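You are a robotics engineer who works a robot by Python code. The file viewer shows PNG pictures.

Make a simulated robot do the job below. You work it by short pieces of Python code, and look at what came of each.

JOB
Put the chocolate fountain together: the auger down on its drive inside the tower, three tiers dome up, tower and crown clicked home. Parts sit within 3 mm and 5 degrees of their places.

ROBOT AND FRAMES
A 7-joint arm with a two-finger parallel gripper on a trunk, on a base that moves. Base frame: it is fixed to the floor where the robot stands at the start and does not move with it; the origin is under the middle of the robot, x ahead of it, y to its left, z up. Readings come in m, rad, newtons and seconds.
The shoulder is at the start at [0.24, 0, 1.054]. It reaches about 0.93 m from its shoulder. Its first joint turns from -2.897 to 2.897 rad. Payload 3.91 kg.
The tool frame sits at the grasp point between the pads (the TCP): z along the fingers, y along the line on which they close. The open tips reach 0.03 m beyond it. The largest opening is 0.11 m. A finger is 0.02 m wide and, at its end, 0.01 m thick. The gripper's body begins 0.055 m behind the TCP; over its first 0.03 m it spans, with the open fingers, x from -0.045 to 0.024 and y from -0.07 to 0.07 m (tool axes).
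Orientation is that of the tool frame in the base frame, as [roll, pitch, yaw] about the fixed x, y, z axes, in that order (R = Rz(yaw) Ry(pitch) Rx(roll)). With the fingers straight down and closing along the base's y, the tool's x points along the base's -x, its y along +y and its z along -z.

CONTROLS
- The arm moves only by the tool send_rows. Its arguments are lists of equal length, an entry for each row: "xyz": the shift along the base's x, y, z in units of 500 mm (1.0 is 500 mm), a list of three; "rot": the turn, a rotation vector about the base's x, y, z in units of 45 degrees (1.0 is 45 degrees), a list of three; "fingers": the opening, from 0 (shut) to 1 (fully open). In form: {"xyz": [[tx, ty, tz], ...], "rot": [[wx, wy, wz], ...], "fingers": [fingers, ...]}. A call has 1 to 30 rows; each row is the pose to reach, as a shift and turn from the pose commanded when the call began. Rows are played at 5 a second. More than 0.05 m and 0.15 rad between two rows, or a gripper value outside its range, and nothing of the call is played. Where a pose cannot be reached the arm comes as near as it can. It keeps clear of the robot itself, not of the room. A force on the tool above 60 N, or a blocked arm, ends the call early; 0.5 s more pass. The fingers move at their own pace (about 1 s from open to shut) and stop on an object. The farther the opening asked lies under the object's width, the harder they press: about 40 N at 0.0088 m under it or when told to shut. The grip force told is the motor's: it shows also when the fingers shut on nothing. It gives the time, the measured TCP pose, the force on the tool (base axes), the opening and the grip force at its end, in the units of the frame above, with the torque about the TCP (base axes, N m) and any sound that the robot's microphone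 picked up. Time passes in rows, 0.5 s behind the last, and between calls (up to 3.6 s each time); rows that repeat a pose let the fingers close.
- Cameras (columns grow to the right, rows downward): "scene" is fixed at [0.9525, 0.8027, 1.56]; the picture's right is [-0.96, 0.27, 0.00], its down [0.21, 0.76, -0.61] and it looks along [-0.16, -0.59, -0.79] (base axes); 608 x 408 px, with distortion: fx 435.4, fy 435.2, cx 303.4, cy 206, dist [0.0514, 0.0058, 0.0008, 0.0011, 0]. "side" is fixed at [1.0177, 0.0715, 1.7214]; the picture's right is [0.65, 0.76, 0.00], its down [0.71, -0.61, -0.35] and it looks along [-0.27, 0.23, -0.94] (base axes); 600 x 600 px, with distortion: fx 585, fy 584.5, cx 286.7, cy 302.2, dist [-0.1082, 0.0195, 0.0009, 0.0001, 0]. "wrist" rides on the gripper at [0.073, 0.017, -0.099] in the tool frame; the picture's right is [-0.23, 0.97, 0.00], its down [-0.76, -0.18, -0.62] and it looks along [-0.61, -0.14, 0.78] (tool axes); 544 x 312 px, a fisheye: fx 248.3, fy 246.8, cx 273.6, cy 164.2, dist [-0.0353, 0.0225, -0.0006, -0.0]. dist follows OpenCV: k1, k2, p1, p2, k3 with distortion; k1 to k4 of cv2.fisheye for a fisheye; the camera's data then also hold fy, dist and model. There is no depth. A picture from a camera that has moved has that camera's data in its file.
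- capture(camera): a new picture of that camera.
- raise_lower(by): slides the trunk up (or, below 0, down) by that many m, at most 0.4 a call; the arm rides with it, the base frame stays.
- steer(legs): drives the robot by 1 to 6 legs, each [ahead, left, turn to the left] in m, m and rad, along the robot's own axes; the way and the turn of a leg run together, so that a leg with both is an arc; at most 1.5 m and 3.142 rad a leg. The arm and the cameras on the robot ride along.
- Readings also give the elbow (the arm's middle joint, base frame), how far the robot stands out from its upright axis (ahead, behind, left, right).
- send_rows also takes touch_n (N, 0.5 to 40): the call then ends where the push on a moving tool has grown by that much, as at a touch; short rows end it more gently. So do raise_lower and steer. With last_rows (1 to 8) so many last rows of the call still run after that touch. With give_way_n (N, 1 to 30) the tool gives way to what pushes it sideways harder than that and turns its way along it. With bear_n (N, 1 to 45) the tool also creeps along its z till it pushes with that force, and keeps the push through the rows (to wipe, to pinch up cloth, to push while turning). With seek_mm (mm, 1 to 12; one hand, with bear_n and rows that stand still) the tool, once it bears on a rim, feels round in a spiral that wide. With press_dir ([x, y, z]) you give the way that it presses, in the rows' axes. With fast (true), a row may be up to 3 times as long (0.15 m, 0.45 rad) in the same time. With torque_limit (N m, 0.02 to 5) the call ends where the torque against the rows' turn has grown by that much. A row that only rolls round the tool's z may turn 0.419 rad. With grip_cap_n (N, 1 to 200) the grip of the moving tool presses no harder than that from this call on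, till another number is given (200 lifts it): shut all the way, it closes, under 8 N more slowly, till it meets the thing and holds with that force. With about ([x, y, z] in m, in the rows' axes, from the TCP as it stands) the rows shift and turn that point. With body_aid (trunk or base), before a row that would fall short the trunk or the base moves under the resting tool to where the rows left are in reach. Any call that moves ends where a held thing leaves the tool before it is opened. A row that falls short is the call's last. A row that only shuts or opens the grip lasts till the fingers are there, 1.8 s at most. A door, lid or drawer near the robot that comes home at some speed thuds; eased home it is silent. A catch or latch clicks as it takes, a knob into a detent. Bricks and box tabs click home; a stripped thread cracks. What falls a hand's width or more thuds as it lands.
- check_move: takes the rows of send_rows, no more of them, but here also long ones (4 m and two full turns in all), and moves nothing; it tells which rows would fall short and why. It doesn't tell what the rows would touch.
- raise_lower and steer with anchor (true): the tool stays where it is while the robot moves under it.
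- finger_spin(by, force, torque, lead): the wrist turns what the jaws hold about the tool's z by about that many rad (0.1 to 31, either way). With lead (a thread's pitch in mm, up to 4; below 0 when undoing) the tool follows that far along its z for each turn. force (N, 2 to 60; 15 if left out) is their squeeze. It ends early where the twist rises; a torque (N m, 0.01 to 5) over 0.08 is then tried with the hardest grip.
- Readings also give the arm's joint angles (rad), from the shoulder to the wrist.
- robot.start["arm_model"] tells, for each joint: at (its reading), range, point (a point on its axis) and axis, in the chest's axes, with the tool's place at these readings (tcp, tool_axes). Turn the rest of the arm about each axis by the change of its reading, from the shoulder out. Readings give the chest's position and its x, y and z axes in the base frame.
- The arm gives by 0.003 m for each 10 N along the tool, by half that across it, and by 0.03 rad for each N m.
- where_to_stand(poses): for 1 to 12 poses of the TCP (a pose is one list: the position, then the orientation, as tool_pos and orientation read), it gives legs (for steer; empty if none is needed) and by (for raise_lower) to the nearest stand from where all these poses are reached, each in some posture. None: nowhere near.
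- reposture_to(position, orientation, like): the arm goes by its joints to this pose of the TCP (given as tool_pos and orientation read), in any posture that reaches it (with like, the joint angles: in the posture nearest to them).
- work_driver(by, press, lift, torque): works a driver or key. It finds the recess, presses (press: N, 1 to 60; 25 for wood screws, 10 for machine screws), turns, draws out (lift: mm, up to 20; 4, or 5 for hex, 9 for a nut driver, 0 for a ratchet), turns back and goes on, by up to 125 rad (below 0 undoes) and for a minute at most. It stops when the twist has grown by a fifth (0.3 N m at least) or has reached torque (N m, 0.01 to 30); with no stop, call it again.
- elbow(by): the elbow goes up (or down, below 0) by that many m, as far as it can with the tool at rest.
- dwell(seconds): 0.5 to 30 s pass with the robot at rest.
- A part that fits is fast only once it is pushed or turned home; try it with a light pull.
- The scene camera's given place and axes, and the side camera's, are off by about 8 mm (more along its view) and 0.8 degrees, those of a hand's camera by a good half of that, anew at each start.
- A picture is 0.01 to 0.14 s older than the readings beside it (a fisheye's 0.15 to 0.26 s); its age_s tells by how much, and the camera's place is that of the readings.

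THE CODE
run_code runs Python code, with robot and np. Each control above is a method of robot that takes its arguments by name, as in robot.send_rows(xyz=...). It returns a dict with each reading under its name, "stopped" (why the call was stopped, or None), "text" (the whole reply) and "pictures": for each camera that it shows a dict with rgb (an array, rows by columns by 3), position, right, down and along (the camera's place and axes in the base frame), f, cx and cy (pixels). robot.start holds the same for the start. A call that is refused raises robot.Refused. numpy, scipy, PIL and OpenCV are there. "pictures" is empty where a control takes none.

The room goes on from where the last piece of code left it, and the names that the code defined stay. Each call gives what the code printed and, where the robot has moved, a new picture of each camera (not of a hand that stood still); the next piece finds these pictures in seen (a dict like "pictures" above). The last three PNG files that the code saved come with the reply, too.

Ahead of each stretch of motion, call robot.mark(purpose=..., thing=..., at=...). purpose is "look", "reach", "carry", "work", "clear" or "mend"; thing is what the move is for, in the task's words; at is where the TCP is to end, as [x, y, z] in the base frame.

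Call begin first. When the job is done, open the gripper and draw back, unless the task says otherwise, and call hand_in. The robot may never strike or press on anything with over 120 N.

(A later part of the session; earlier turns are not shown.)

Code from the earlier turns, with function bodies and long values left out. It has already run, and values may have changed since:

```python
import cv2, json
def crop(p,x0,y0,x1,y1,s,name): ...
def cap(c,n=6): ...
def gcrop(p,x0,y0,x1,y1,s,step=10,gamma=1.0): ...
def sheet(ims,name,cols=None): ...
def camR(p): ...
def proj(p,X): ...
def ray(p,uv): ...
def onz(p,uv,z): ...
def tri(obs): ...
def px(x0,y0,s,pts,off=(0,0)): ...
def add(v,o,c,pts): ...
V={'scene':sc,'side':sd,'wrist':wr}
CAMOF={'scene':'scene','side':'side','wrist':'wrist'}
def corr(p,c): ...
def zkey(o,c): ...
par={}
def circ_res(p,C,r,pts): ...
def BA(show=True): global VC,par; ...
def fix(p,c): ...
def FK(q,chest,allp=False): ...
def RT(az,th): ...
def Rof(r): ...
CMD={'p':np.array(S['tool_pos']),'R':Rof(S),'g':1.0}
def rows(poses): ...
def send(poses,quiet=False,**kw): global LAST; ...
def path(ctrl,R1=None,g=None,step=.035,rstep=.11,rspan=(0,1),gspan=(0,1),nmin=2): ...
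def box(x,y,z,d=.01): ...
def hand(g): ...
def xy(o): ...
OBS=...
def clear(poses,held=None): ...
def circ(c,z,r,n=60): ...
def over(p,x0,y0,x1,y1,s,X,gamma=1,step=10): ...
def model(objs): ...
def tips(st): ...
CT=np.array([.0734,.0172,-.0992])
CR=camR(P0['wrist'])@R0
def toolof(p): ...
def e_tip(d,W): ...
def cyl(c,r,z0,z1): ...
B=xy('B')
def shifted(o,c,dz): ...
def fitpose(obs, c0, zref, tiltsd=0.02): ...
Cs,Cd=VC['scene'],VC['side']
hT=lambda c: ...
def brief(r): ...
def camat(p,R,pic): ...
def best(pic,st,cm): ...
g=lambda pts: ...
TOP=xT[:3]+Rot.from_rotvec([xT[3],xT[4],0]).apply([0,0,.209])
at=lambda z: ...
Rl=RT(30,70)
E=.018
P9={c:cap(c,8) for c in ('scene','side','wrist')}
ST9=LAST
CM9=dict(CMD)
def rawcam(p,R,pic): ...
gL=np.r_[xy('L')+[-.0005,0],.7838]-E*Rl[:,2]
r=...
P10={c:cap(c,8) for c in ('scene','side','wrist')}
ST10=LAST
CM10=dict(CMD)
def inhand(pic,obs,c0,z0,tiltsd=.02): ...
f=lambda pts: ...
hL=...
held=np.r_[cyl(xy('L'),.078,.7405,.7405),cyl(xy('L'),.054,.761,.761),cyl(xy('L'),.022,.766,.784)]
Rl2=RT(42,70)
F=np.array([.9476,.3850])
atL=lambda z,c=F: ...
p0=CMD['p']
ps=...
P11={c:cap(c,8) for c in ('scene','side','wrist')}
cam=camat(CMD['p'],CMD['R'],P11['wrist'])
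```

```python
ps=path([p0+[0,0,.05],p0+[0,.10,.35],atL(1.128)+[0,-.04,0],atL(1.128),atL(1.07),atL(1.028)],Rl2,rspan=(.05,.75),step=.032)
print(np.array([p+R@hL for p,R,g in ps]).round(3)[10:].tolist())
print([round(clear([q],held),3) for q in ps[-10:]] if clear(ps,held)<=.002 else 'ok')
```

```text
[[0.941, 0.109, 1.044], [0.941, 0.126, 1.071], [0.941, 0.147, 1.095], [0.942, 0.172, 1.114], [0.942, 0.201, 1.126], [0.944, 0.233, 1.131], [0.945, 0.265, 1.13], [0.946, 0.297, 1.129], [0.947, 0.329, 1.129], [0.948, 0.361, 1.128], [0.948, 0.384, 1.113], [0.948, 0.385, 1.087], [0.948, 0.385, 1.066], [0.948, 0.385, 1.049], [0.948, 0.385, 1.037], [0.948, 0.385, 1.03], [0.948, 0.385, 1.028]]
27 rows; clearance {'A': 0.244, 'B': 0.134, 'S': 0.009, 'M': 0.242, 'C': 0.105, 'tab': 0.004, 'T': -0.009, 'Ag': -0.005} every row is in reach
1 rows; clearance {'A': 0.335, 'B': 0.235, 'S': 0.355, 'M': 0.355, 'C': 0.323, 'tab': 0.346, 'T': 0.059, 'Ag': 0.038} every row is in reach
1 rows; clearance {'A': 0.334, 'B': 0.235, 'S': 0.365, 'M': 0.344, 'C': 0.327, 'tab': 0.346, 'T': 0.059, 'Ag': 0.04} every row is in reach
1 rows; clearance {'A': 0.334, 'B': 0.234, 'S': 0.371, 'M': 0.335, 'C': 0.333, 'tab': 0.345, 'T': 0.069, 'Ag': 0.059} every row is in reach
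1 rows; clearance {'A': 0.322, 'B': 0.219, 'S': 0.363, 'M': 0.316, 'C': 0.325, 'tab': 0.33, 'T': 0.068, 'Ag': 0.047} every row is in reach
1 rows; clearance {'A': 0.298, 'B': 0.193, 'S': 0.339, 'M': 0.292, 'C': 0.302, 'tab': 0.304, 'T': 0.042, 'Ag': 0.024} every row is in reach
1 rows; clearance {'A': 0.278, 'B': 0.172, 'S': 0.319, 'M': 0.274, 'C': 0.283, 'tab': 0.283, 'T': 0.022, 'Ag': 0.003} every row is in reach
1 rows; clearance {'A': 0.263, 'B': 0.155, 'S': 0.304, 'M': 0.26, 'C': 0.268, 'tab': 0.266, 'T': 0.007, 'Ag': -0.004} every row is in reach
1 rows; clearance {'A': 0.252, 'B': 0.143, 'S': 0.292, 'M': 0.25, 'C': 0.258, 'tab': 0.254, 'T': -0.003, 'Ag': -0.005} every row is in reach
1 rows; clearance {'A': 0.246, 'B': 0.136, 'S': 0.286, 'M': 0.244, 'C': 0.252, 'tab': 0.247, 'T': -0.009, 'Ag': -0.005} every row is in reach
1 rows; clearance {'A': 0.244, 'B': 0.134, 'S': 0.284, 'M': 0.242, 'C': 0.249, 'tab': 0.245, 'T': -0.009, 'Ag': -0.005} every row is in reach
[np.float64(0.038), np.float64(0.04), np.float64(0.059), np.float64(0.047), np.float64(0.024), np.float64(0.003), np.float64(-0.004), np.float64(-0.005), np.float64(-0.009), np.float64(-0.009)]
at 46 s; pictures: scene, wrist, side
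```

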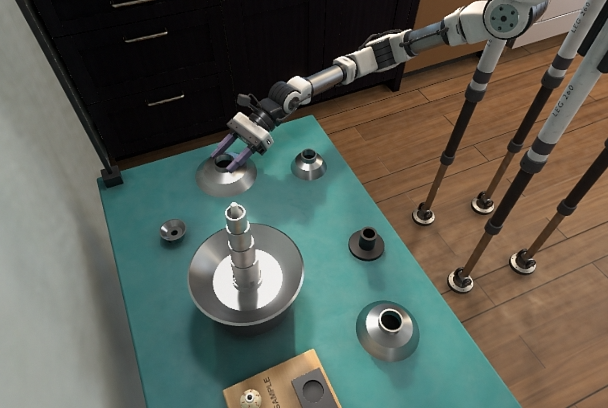

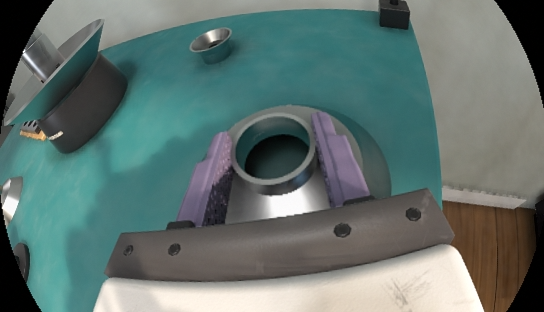

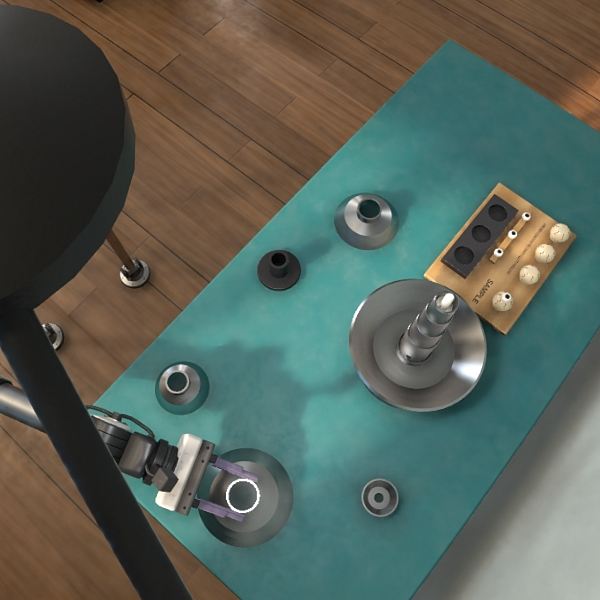

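```python
def clearh(ps,held): return clear([(p,R,LAST['finger_gap']/.11) for p,R,g in ps],held)
ps=path([p0+[0,0,.05],p0+[0,.12,.33],atL(1.125),atL(1.072)],Rl2,rspan=(.05,.8),step=.032)
if clearh(ps,held)>.002:
    robot.mark(purpose='carry',thing='large tier',at=atL(.916).tolist());send(ps)
P11={c:cap(c,8) for c in ('scene','side','wrist')};ST11=LAST;CM11=dict(CMD)
cam=camat(CMD['p'],CMD['R'],P11['wrist'])
over(cam,215,95,335,205,10,np.r_[circ(F,1.072,.0221),circ(F,1.072,.0256),circ(F,1.0275,.0158),circ(F,1.0275,.0126),circ(F,1.048,.004,12)]).save('f.png')
```

```text
23 rows; clearance {'A': 0.268, 'B': 0.13, 'S': 0.009, 'M': 0.279, 'C': 0.104, 'tab': 0.004, 'T': 0.028, 'Ag': 0.016} every row is in reach
time: 51.3 | tool_pos: [0.9365, 0.3742, 1.0791] | orientation: [-3.134, -1.225, 0.728] | contact_force: [-0.4, -0.5, -0.8] | torque: [-0.01, -0.02, 0.01] | finger_gap: 0.0505 | grasp_force: 40.1 | joint angles: [0.19, 1.463, -1.168, 1.319, -2.243, 0.777, 0.454] | elbow: [0.5998, -0.0343, 1.0297] | joints allow a turn about the tool's z of: [3.142, -4.363] | chest position: [0.1411, 0.0003, 1.0535]
  err mm [1.6 0.6 0.6] rot mrad [ 4.1 -0.7  2.1]
at 51 s; pictures: scene, wrist, side, f.png
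```

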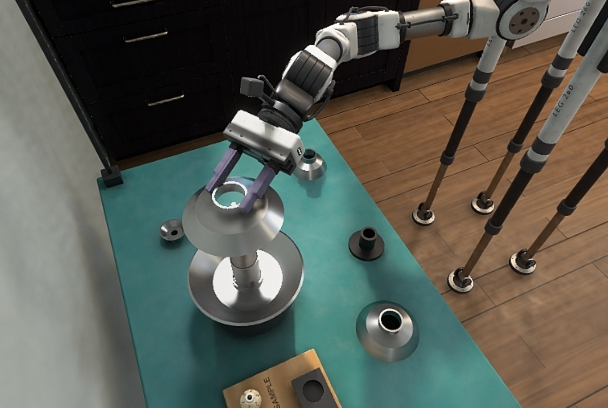

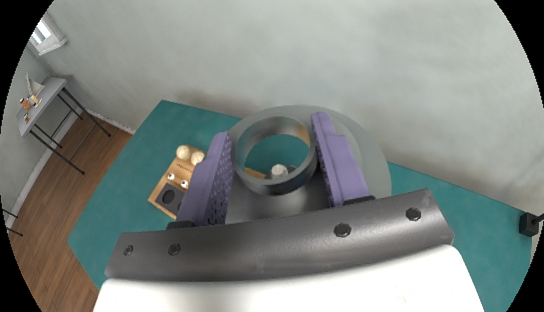

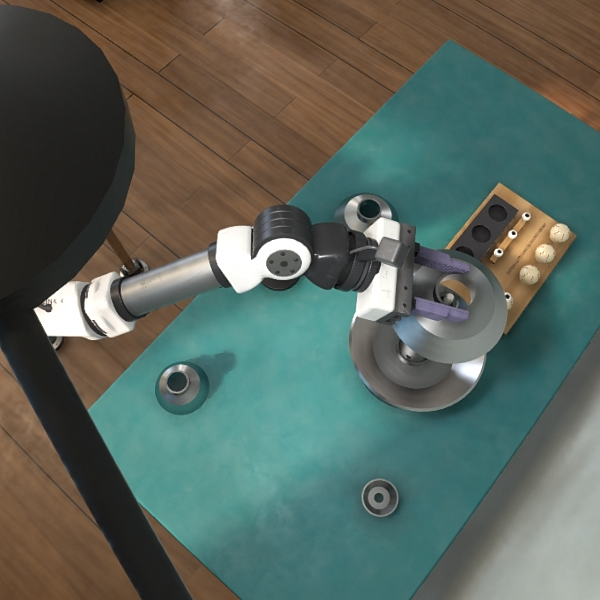

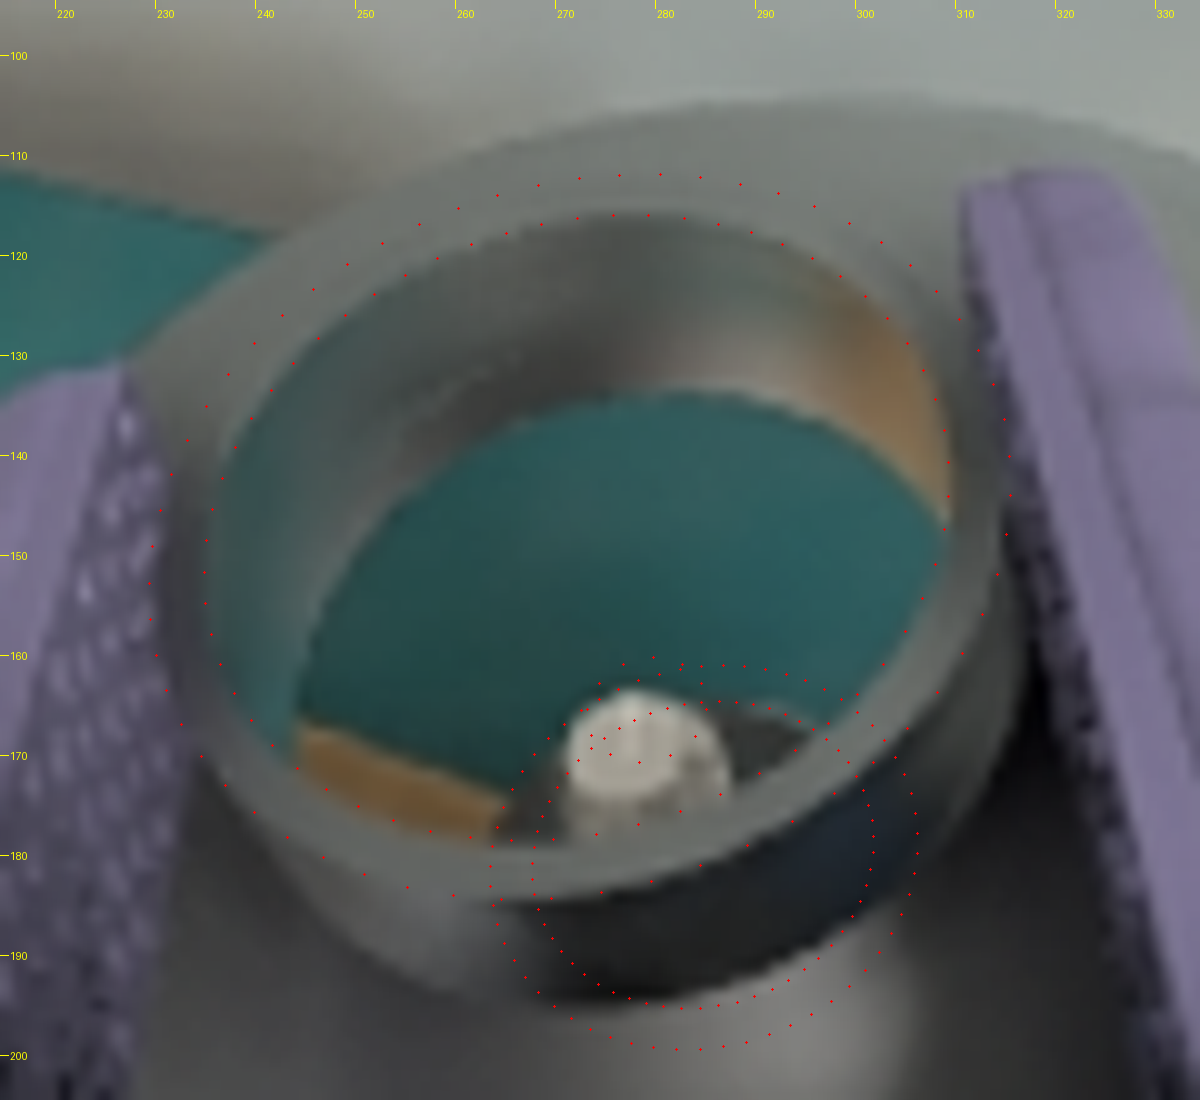

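```python
c1=F+[-.001,-.0003]
r=send(path([atL(.985,c1)],step=.018),quiet=True);brief(r)
P12={c:cap(c,8) for c in ('scene','side','wrist')}
cam=camat(CMD['p'],CMD['R'],P12['wrist'])
over(cam,200,60,340,205,9,np.r_[circ(c1,.985,.0221),circ(c1,.985,.0256),circ(c1,1.0275,.0158),circ(c1,.9912,.0185)],gamma=.8).save('f.png')
```

```text
t 53.1 cmd [933.9 373.3 991.5] pos [933.9 373.  991.5] F [-0.2, 0.5, -0.9] T [-0.04, -0.02, 0.02] gap 0.0505 None []
at 53 s; pictures: scene, wrist, side, f.png
```

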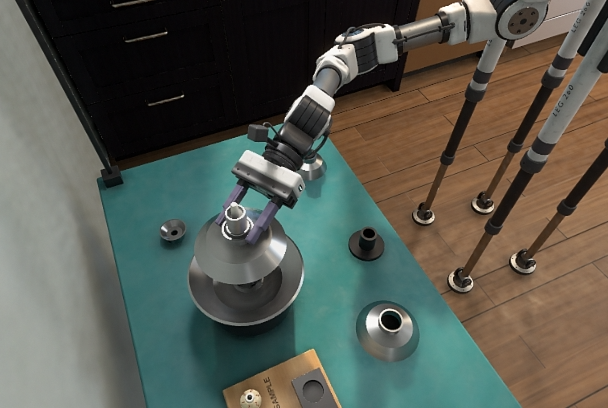

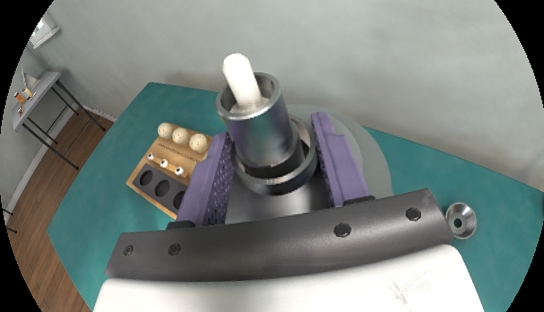

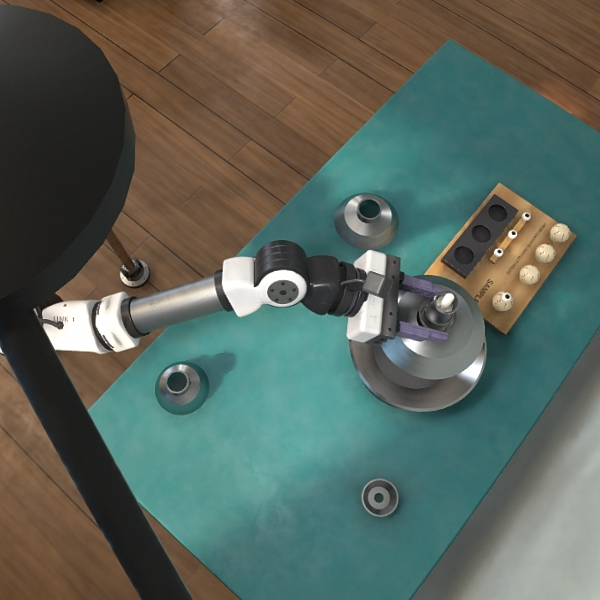

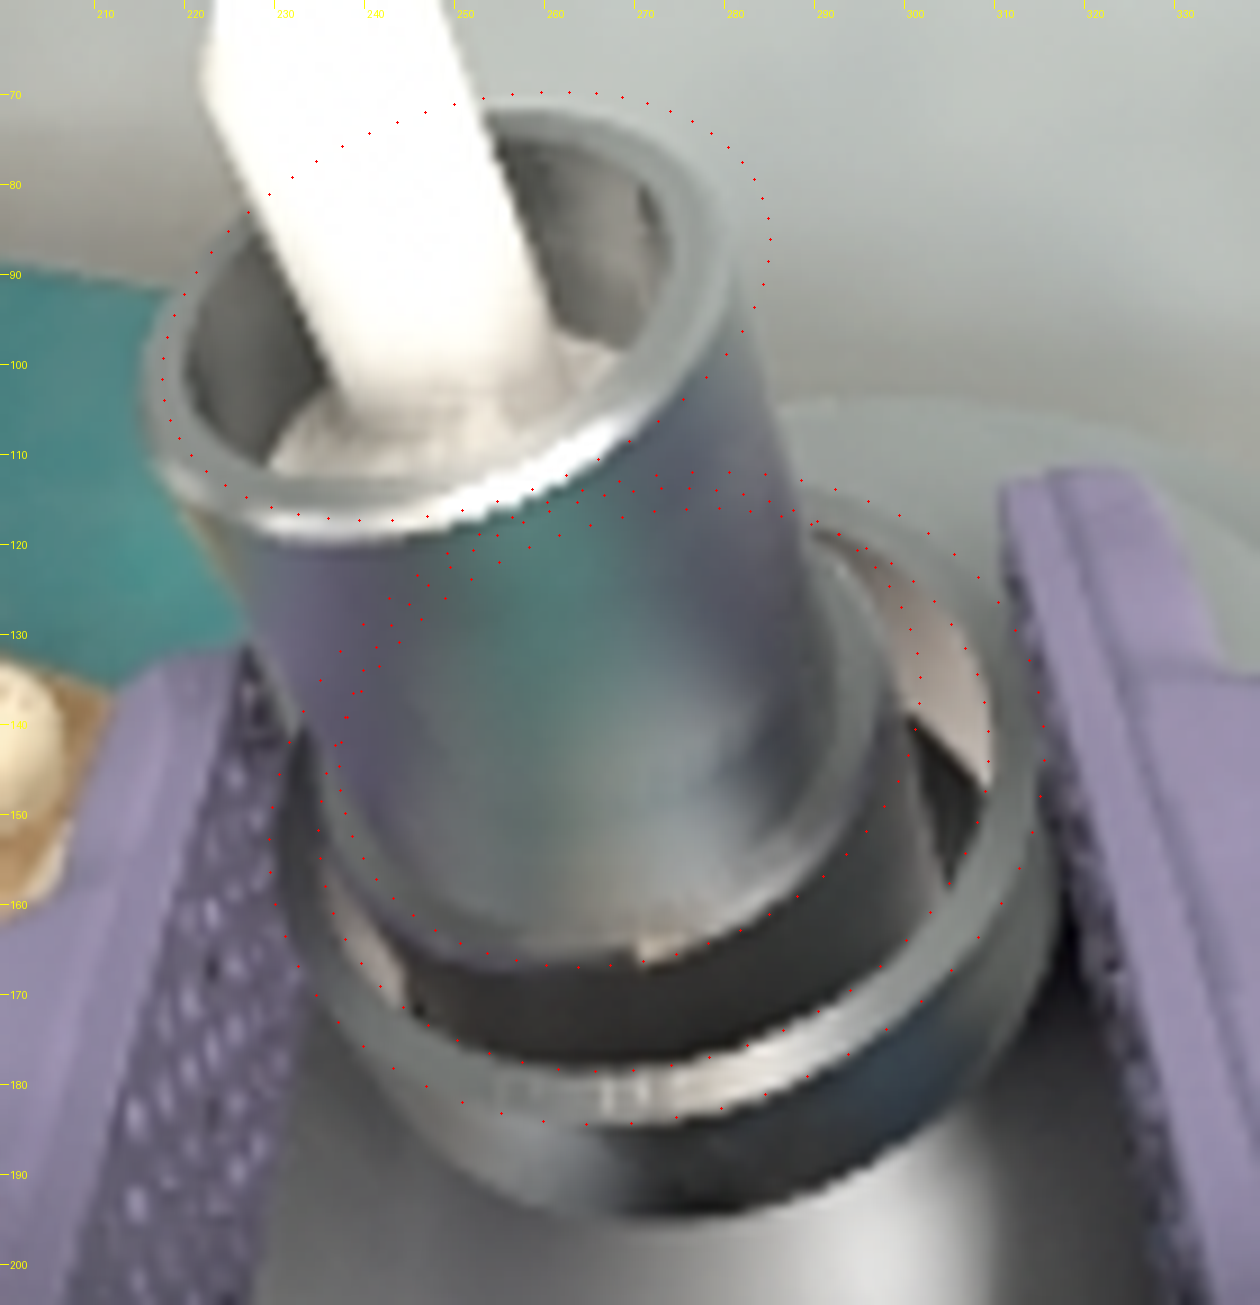

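```python
f=lambda pts:px(200,60,9,pts)
x=fitpose([(cam,0,.0126,f([(184,365),(235,255),(520,141),(630,170),(673,250),(625,350),(265,468)])),(cam,-.0005,.0158,f([(140,390),(190,268),(540,106),(670,145),(733,250),(600,460),(350,545),(200,515)])),(cam,-.0363,.0185,f([(890,670),(830,860),(680,955),(540,971),(400,925)]))],c1,1.0275,.002)
c2=x[:2]
if np.linalg.norm(c2-c1)<.003:
    r=send([(atL(z,c2),Rl2,0) for z in np.arange(.980,.9115,-.0045)],quiet=True,touch_n=4);brief(r)
P13={c:cap(c,6) for c in ('scene','side','wrist')}
```

```text
fit [ 945.2  385.8 1027.5   -0.5   -2.1] sd [0.2 0.2 0.2 1.9 2.2] rms 1.25
t 56.6 cmd [933.4 374.4 932.4] pos [933.4 374.4 932.4] F [1.4, -1.1, -0.6] T [-0.03, -0.02, -0.02] gap 0.0505 stopped in row 15: the force on the tool changed by as much as was asked; the commanded pose now lies on the row's line, as far along as the tool got ['heard: pop']
at 57 s; pictures: scene, wrist, side
```

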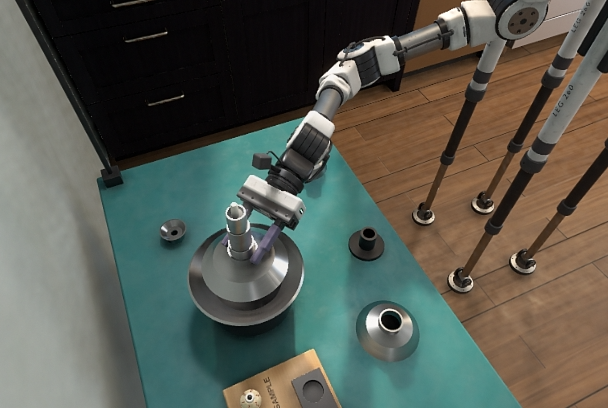

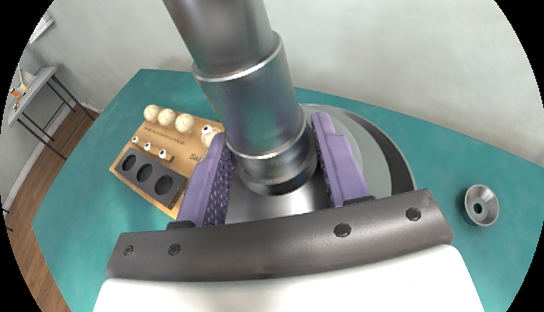

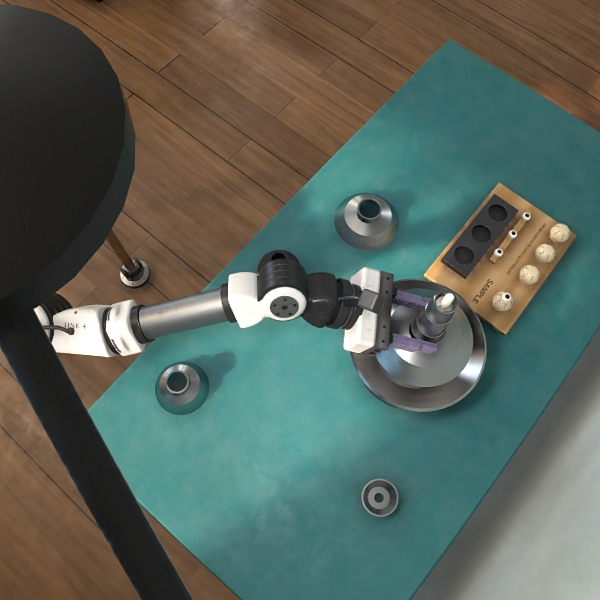

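```python
def shift(a,b,x0,y0,x1,y1):
    A=cv2.cvtColor(a['rgb'],cv2.COLOR_RGB2GRAY).astype(np.float32);Bq=cv2.cvtColor(b['rgb'],cv2.COLOR_RGB2GRAY).astype(np.float32)
    Wm=np.array([[1,0,x0],[0,1,y0]],np.float32)
    cc,Wm=cv2.findTransformECC(A[y0:y1,x0:x1],Bq,Wm,cv2.MOTION_TRANSLATION,(3,100,1e-5),None,1);return Wm[:,2]-[x0,y0],round(cc,2)
for nm,Q in(('12',P12),('13',P13)):
    s1,k1=shift(P9['scene'],Q['scene'],226,204,245,220);s2,k2=shift(P9['side'],Q['side'],434,292,457,314)
    t0=tri([(Cs,(234.8,211.8)),(Cd,(446,301.7))])[0];t1=tri([(Cs,np.array((234.8,211.8))+s1),(Cd,np.array((446,301.7))+s2)])[0]
    print(nm,s1,k1,s2,k2,(t1-t0)*1000)
X=np.concatenate([circ(TOP,1.049,.005,10),circ(TOP,1.0275,.0126,20)])
def wi(cam,pic): q=dict(cam);q['rgb']=pic['rgb'];return q
sheet([over(wi(Cs,Q['scene']),215,190,260,240,12,X) for Q in(P12,P13)]+[over(wi(Cd,Q['side']),420,282,465,332,12,X) for Q in(P12,P13)],'e.png',2)
cam=camat(CMD['p'],CMD['R'],P13['wrist']);cc=CMD['p']+CMD['R']@hL;print(cc)
over(cam,170,20,340,205,7,np.r_[circ(cc,cc[2],.0221),circ(cc,cc[2],.0256),circ(cc,.9457,.0216),circ(cc,.9912,.0185)],gamma=.8).save('f.png')
```

```text
12 [ 0.009  -0.0279] 0.99 [ 0.0556 -0.0521] 0.99 [-0.0053  0.0483  0.1233]
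13 [ 0.3483 -0.0393] 0.94 [-0.0967 -0.1023] 0.97 [-0.359   0.0317 -0.0673]
[0.9461 0.3858 0.9259]
at 57 s; pictures: e.png, f.png
```

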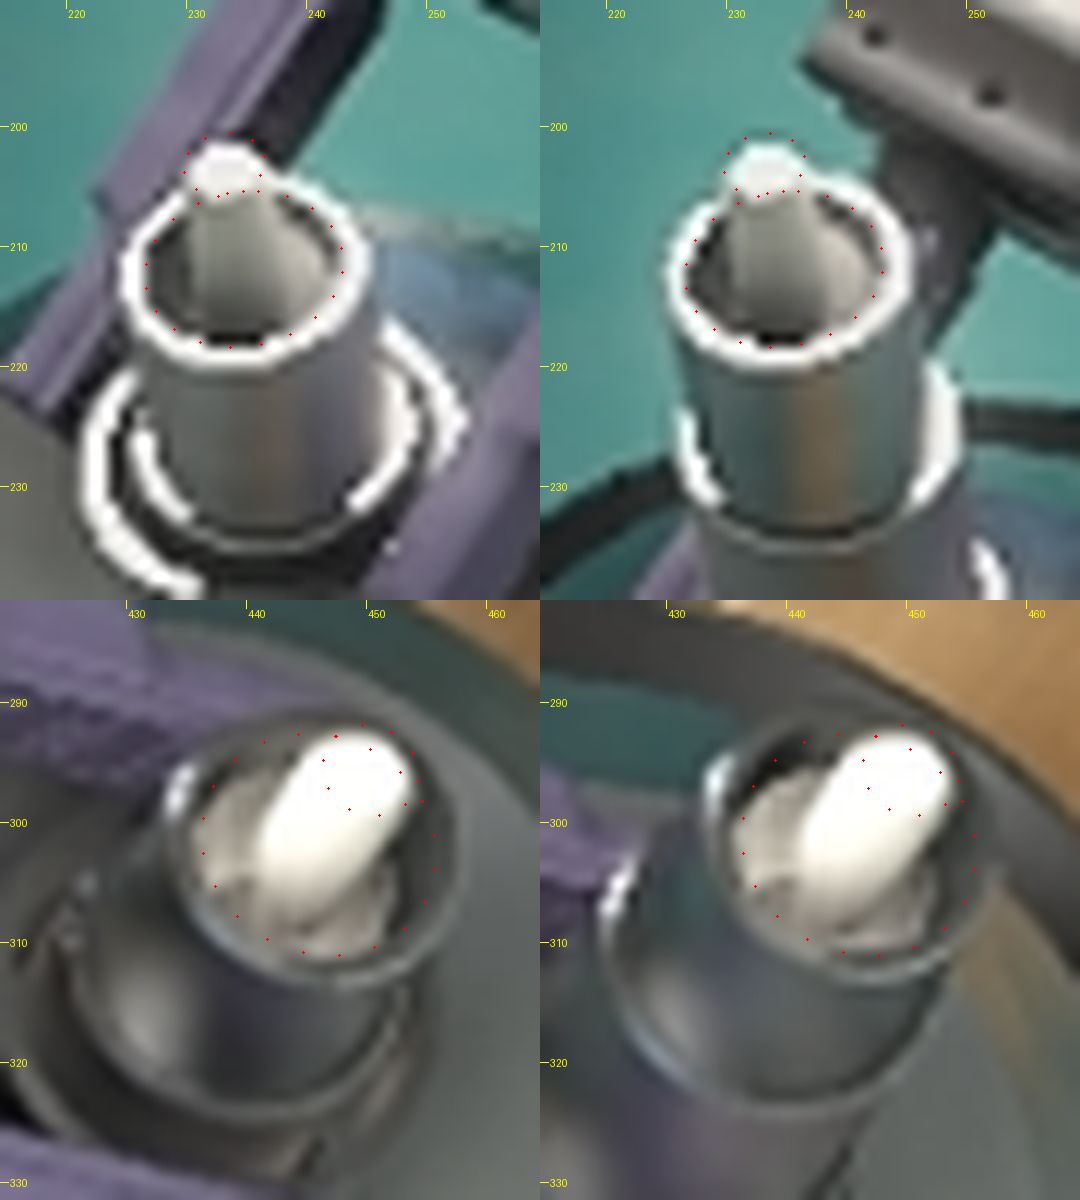

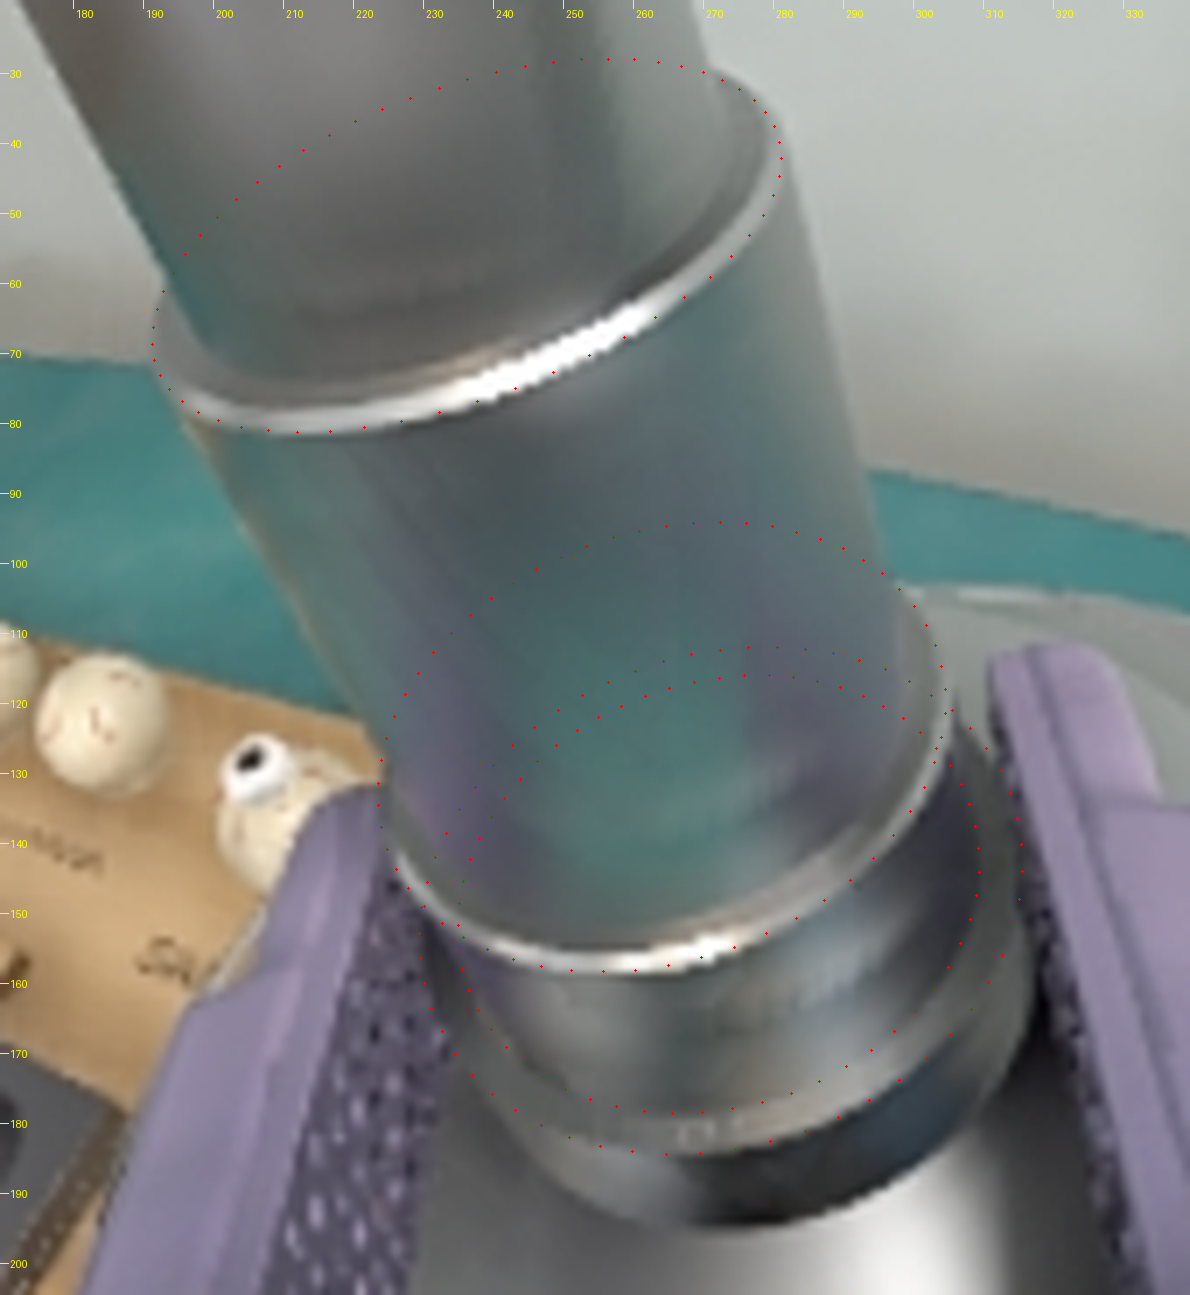

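```python
CMD['p']=np.r_[atL(0,c2)[:2],.9324]
c3=c2+[.0012,-.0006]
r=send([(atL(z,c3),Rl2,0) for z in (.924,.921,.918,.916)],quiet=True);brief(r)
robot.mark(purpose='mend',thing='tower',at=atL(.916,c3).tolist())
for z in (.913,.910,.907):
    r=send([(atL(z,c3),Rl2,0)],quiet=True);brief(r)
    if 'snap' in r['text'] or r['contact_force'][2]>10: break
```

```text
t 57.7 cmd [933.8 373.8 922.5] pos [933.7 373.6 923.9] F [0.4, -0.7, -1.2] T [-0.01, 0.02, 0.01] gap 0.0505 None ['heard: snap']
t 58.0 cmd [933.8 373.8 919.5] pos [933.5 373.6 923.8] F [0.4, 0.8, 3.9] T [-0.11, -0.05, -0.02] gap 0.0505 None []
t 58.4 cmd [933.8 373.8 916.5] pos [933.5 373.7 923.6] F [2.5, 0.5, 9.0] T [-0.01, -0.08, 0.0] gap 0.0505 None []
t 58.8 cmd [933.8 373.8 913.5] pos [933.4 373.6 923.4] F [1.9, 0.6, 12.7] T [0.09, -0.11, -0.05] gap 0.0505 None []
at 59 s; pictures: scene, wrist, side
```

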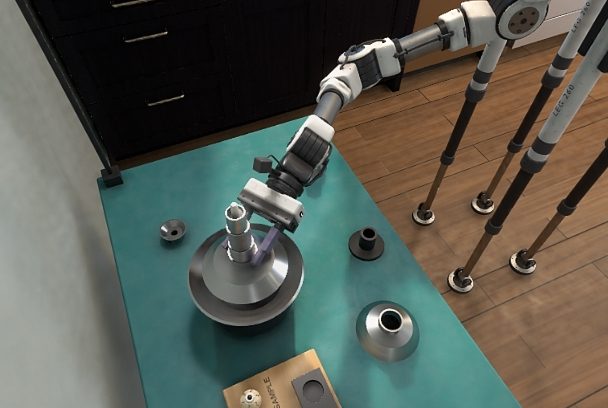

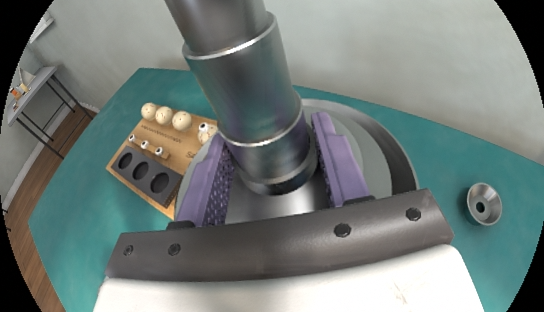

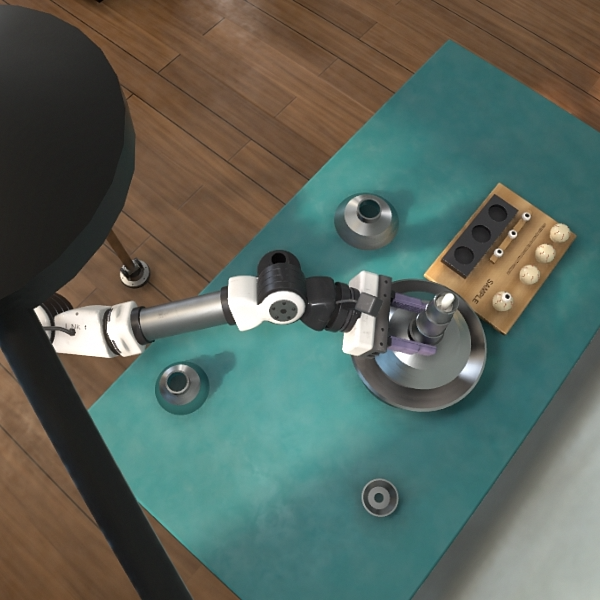

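```python
robot.mark(purpose='clear',thing='large tier',at=(CMD['p']-.07*CMD['R'][:,2]).tolist())
r=send([(atL(.912,c3),Rl2,0),(atL(.916,c3),Rl2,.3),(atL(.9165,c3),Rl2,.65)],quiet=True);brief(r)
OBS['T']=(B,.0216,.946);OBS['T2']=(B,.0185,1.0275);OBS['L']=(B,.078,.885)
Rm=RT(58,70);gM=np.r_[xy('M'),.784]-E*Rm[:,2];pre=gM-.035*Rm[:,2]+[0,0,.025]
p0=CMD['p']
ps=path([p0-.10*Rl2[:,2]+[0,0,.01],np.array([.74,.36,.96]),pre+[-.005,-.01,.07],pre],Rm,.66,rspan=(.15,.9))
if clear(ps)>.005 and r['finger_gap']>.06:
    robot.mark(purpose='reach',thing='middle tier',at=gM.tolist());send(ps)
P14={c:cap(c,8) for c in ('scene','side','wrist')};ST14=LAST;CM14=dict(CMD)
cam=camat(CMD['p'],CMD['R'],P14['wrist'])
over(cam,200,90,360,220,8,model('M')).save('f.png')
def towershift(Q):
    s1,k1=shift(P9['scene'],Q['scene'],226,204,245,220);s2,k2=shift(P9['side'],Q['side'],434,292,457,314)
    t0=tri([(Cs,(234.8,211.8)),(Cd,(446,301.7))])[0];t1=tri([(Cs,np.array((234.8,211.8))+s1),(Cd,np.array((446,301.7))+s2)])[0]
    print(s1,k1,s2,k2,(t1-t0)*1000)
towershift(P14)
```

```text
t 59.9 cmd [933.8 373.8 923. ] pos [933.6 373.7 923.9] F [-0.7, 0.2, -0.9] T [0.02, -0.02, 0.0] gap 0.0714 None []
15 rows; clearance {'A': 0.015, 'B': 0.051, 'S': 0.176, 'M': 0.02, 'C': 0.197, 'tab': 0.064, 'T': 0.013, 'Ag': 0.029, 'T2': 0.016, 'L': 0.021} every row is in reach
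time: 63.4 | tool_pos: [0.6754, 0.4806, 0.8273] | orientation: [3.134, -1.221, 1.017] | contact_force: [-0.1, 0.1, -0.5] | torque: [0.03, 0.0, -0.03] | finger_gap: 0.0714 | grasp_force: 0.0 | joint angles: [0.18, 0.66, -1.26, 1.862, -2.864, 0.831, 0.401] | elbow: [0.4705, -0.0076, 0.7759] | joints allow a turn about the tool's z of: [3.142, -3.316] | chest position: [0.14, 0.0006, 1.0543]
  err mm [-1.6  0.5  0.2] rot mrad [-2.  -1.8 -2.4]
[ 0.022 -0.031] 0.99 [-0.0195  0.0291] 0.98 [-0.016  -0.0483 -0.001 ]
at 63 s; pictures: scene, wrist, side, f.png
```

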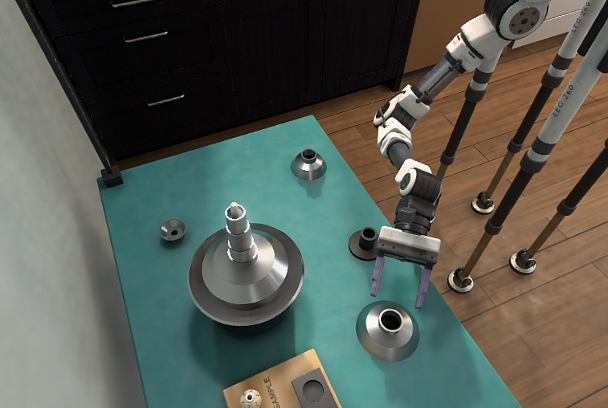

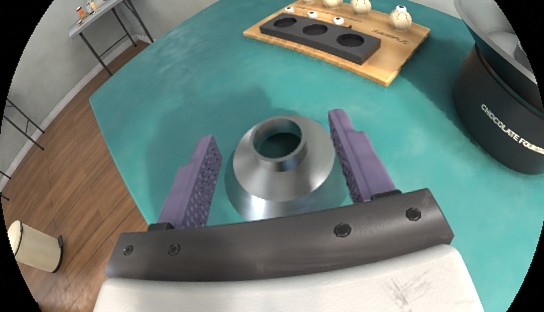

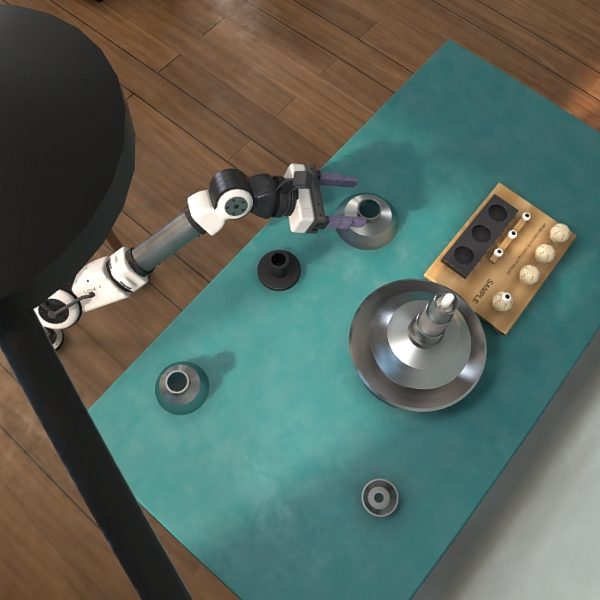

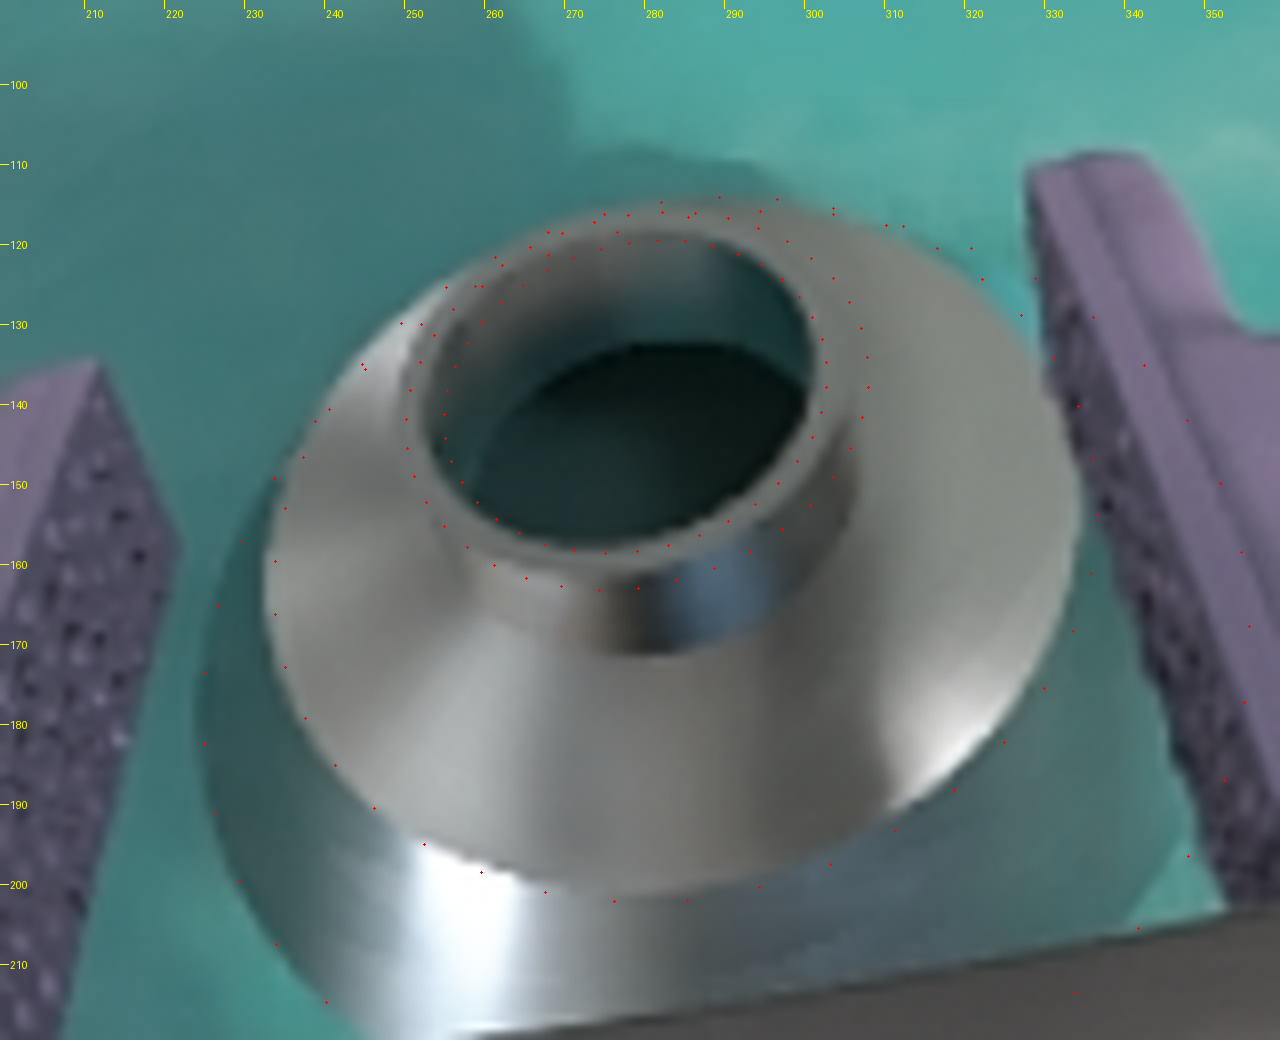

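```python
f=lambda pts:px(200,90,8,pts)
x=fitpose([(cam,0,.019,f([(421,410),(470,305),(660,230),(770,268),(818,360),(750,495),(590,548),(470,505)])),(cam,-.022,.0445,f([(262,590),(340,380),(430,855),(640,896),(900,810),(1060,610),(1082,500),(990,290)]))],xy('M'),.784,.002)
Rm=RT(62,70);gM=np.r_[x[:2],.7842]-E*Rm[:,2]
ps=path([gM+[0,0,.012],gM],Rm,.54,step=.015);clear(ps)
r=send(ps,quiet=True);brief(r)
if abs(r['contact_force'][2])<2:
    r=send([(gM,Rm,0)]);
P15={c:cap(c,8) for c in ('scene','side','wrist')}
cam=camat(CMD['p'],CMD['R'],P15['wrist'])
over(cam,215,95,335,205,10,np.r_[circ(x,.784,.019),circ(x,.784,.0226)]).save('f.png')
```

```text
fit [702.5 523.5 785.1  -0.   -0.2] sd [0.2 0.3 0.5 2.  1.9] rms 1.28
5 rows; clearance {'A': -0.007, 'B': 0.11, 'S': 0.165, 'M': -0.016, 'C': 0.386, 'tab': 0.027, 'T': 0.197, 'Ag': 0.212, 'T2': 0.2, 'L': 0.14} every row is in reach
t 64.8 cmd [694.5 508.5 790.4] pos [695.  510.  791.5] F [-0.5, 0.2, -0.5] T [0.0, 0.01, -0.01] gap 0.0602 None []
time: 65.9 | tool_pos: [0.6947, 0.5102, 0.7915] | orientation: [3.139, -1.221, 1.083] | contact_force: [-0.4, 0.0, 0.5] | mean force: [0.01, 0.04, -0.02] | torque: [-0.07, 0.02, -0.04] | finger_gap: 0.0438 | grasp_force: 39.7 | joint angles: [0.113, 0.712, -1.267, 1.677, -2.768, 0.663, 0.34] | elbow: [0.4852, 0.0053, 0.7855] | joints allow a turn about the tool's z of: [3.316, -3.665] | chest position: [0.14, 0.0006, 1.0542]
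  err mm [0.2 1.7 1.1] rot mrad [-1.1 -0.4 -1.5]
at 66 s; pictures: scene, wrist, side, f.png
```

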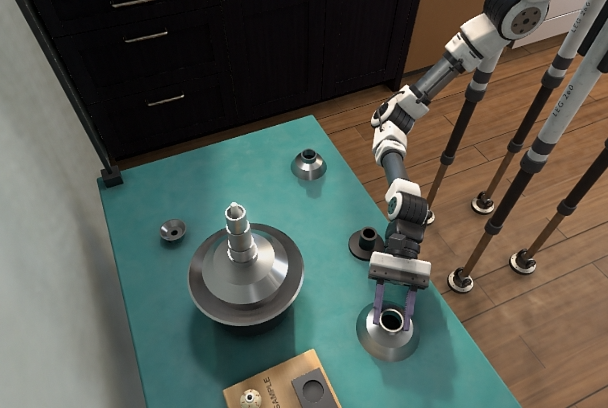

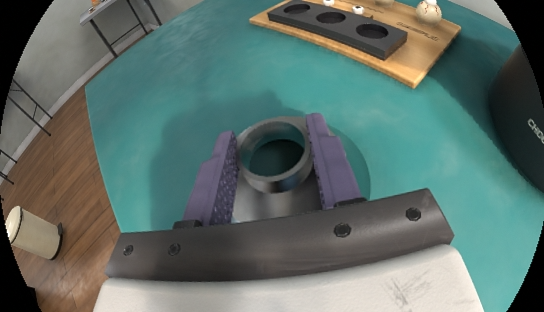

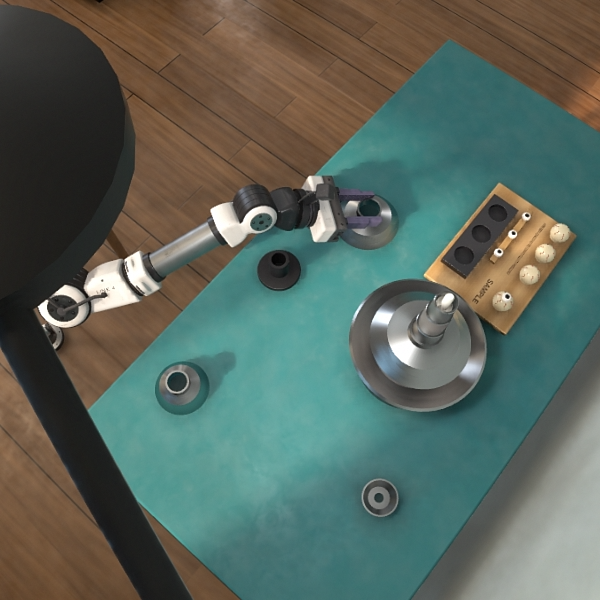

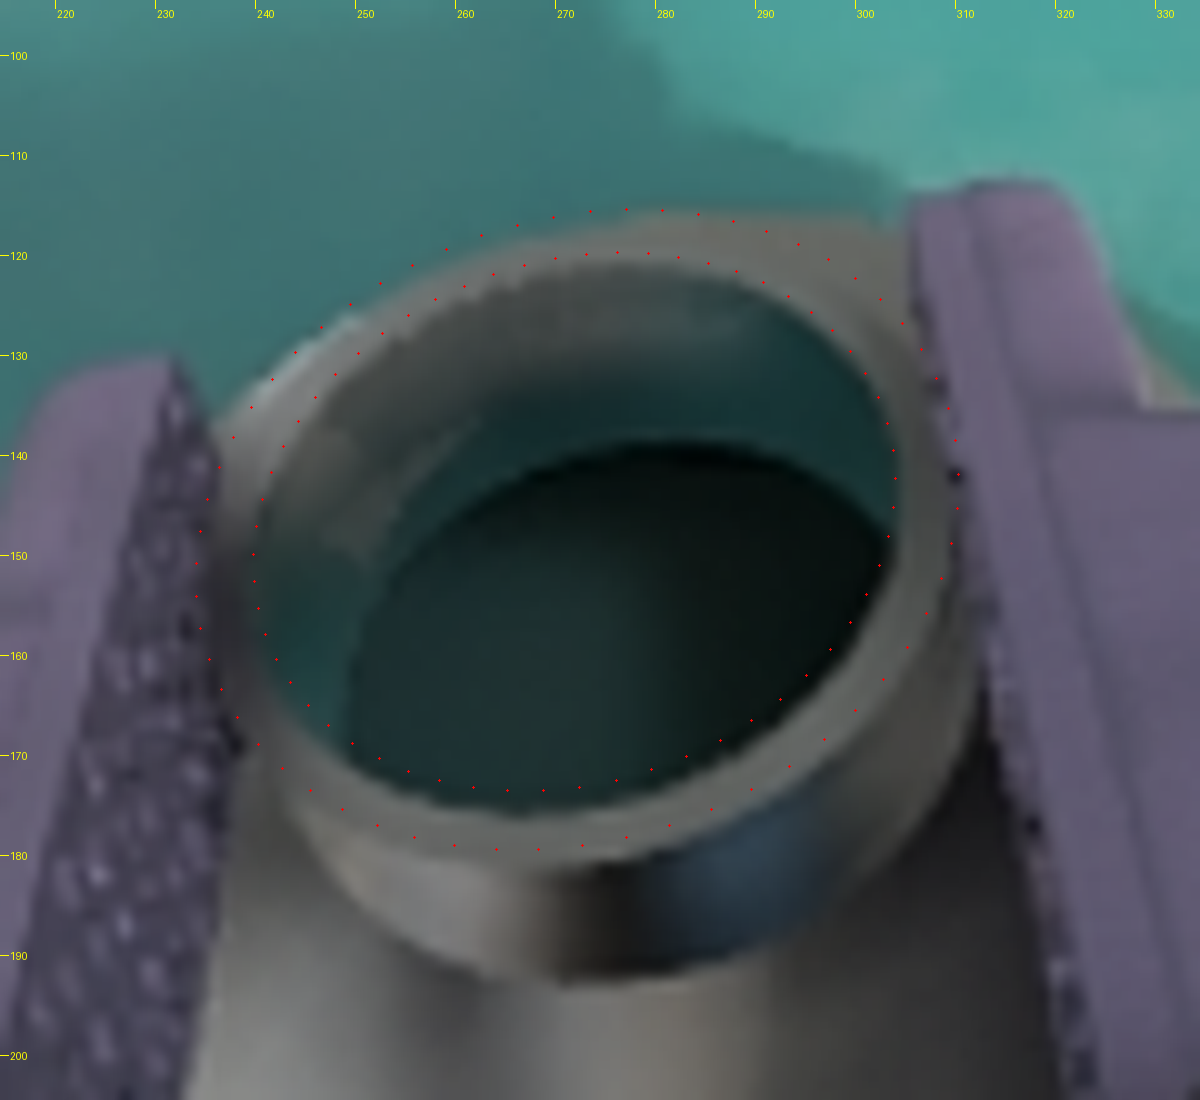

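```python
f=lambda pts:px(215,95,10,pts)
hM,x=inhand(P15['wrist'],[(0,.0192,f([(255,580),(310,405),(450,300),(625,263),(780,302),(902,480),(830,665),(680,778),(520,817),(370,778)]))],xy('M'),.784,.002)
OBS.pop('M');OBS['A']=(xy('A'),.018,.79);OBS['T2']=(B,.0158,1.0275)
held=np.r_[cyl(x,.062,.7405,.7405),cyl(x,.0445,.762,.762),cyl(x,.0192,.766,.784)]
F=np.array([.9467,.3852]);atM=lambda z,c=F:np.r_[c,z]-Rl2@hM
p0=CMD['p']
ps=path([p0+[0,0,.05],p0+[.04,-.03,.35],atM(1.125),atM(1.072)],Rl2,rspan=(.15,.85),step=.032)
if clearh(ps,held)>.002:
    robot.mark(purpose='carry',thing='middle tier',at=atM(.965).tolist());r=send(ps)
    if np.linalg.norm(np.array(r['tool_pos'])-CMD['p'])<.003 and abs(r['finger_gap']-.0438)<.0005:
        r=send(path([atM(1.022)],step=.012),quiet=True);brief(r)
P16={c:cap(c,8) for c in ('scene','side','wrist')}
cam=camat(CMD['p'],CMD['R'],P16['wrist']);cc=CMD['p']+CMD['R']@hM
over(cam,215,85,335,205,10,np.r_[circ(cc,cc[2],.0192),circ(F,1.0275,.0158),circ(F,1.0275,.0126)],gamma=.8).save('f.png')
print((toolof(P16['wrist'])[0]-CMD['p'])*1000)
```

```text
fit [701.8 522.4 784.2   0.   -0.2] sd [0.2 0.4 0.5 2.  2. ] rms 0.98
in hand [-0.4 -0.1 16.8]
23 rows; clearance {'A': 0.002, 'B': 0.099, 'S': 0.166, 'C': 0.296, 'tab': 0.004, 'T': 0.091, 'Ag': 0.012, 'T2': 0.026, 'L': 0.124} every row is in reach
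[0.8092 1.6281 1.0563]
at 66 s; pictures: scene, wrist, side, f.png
```

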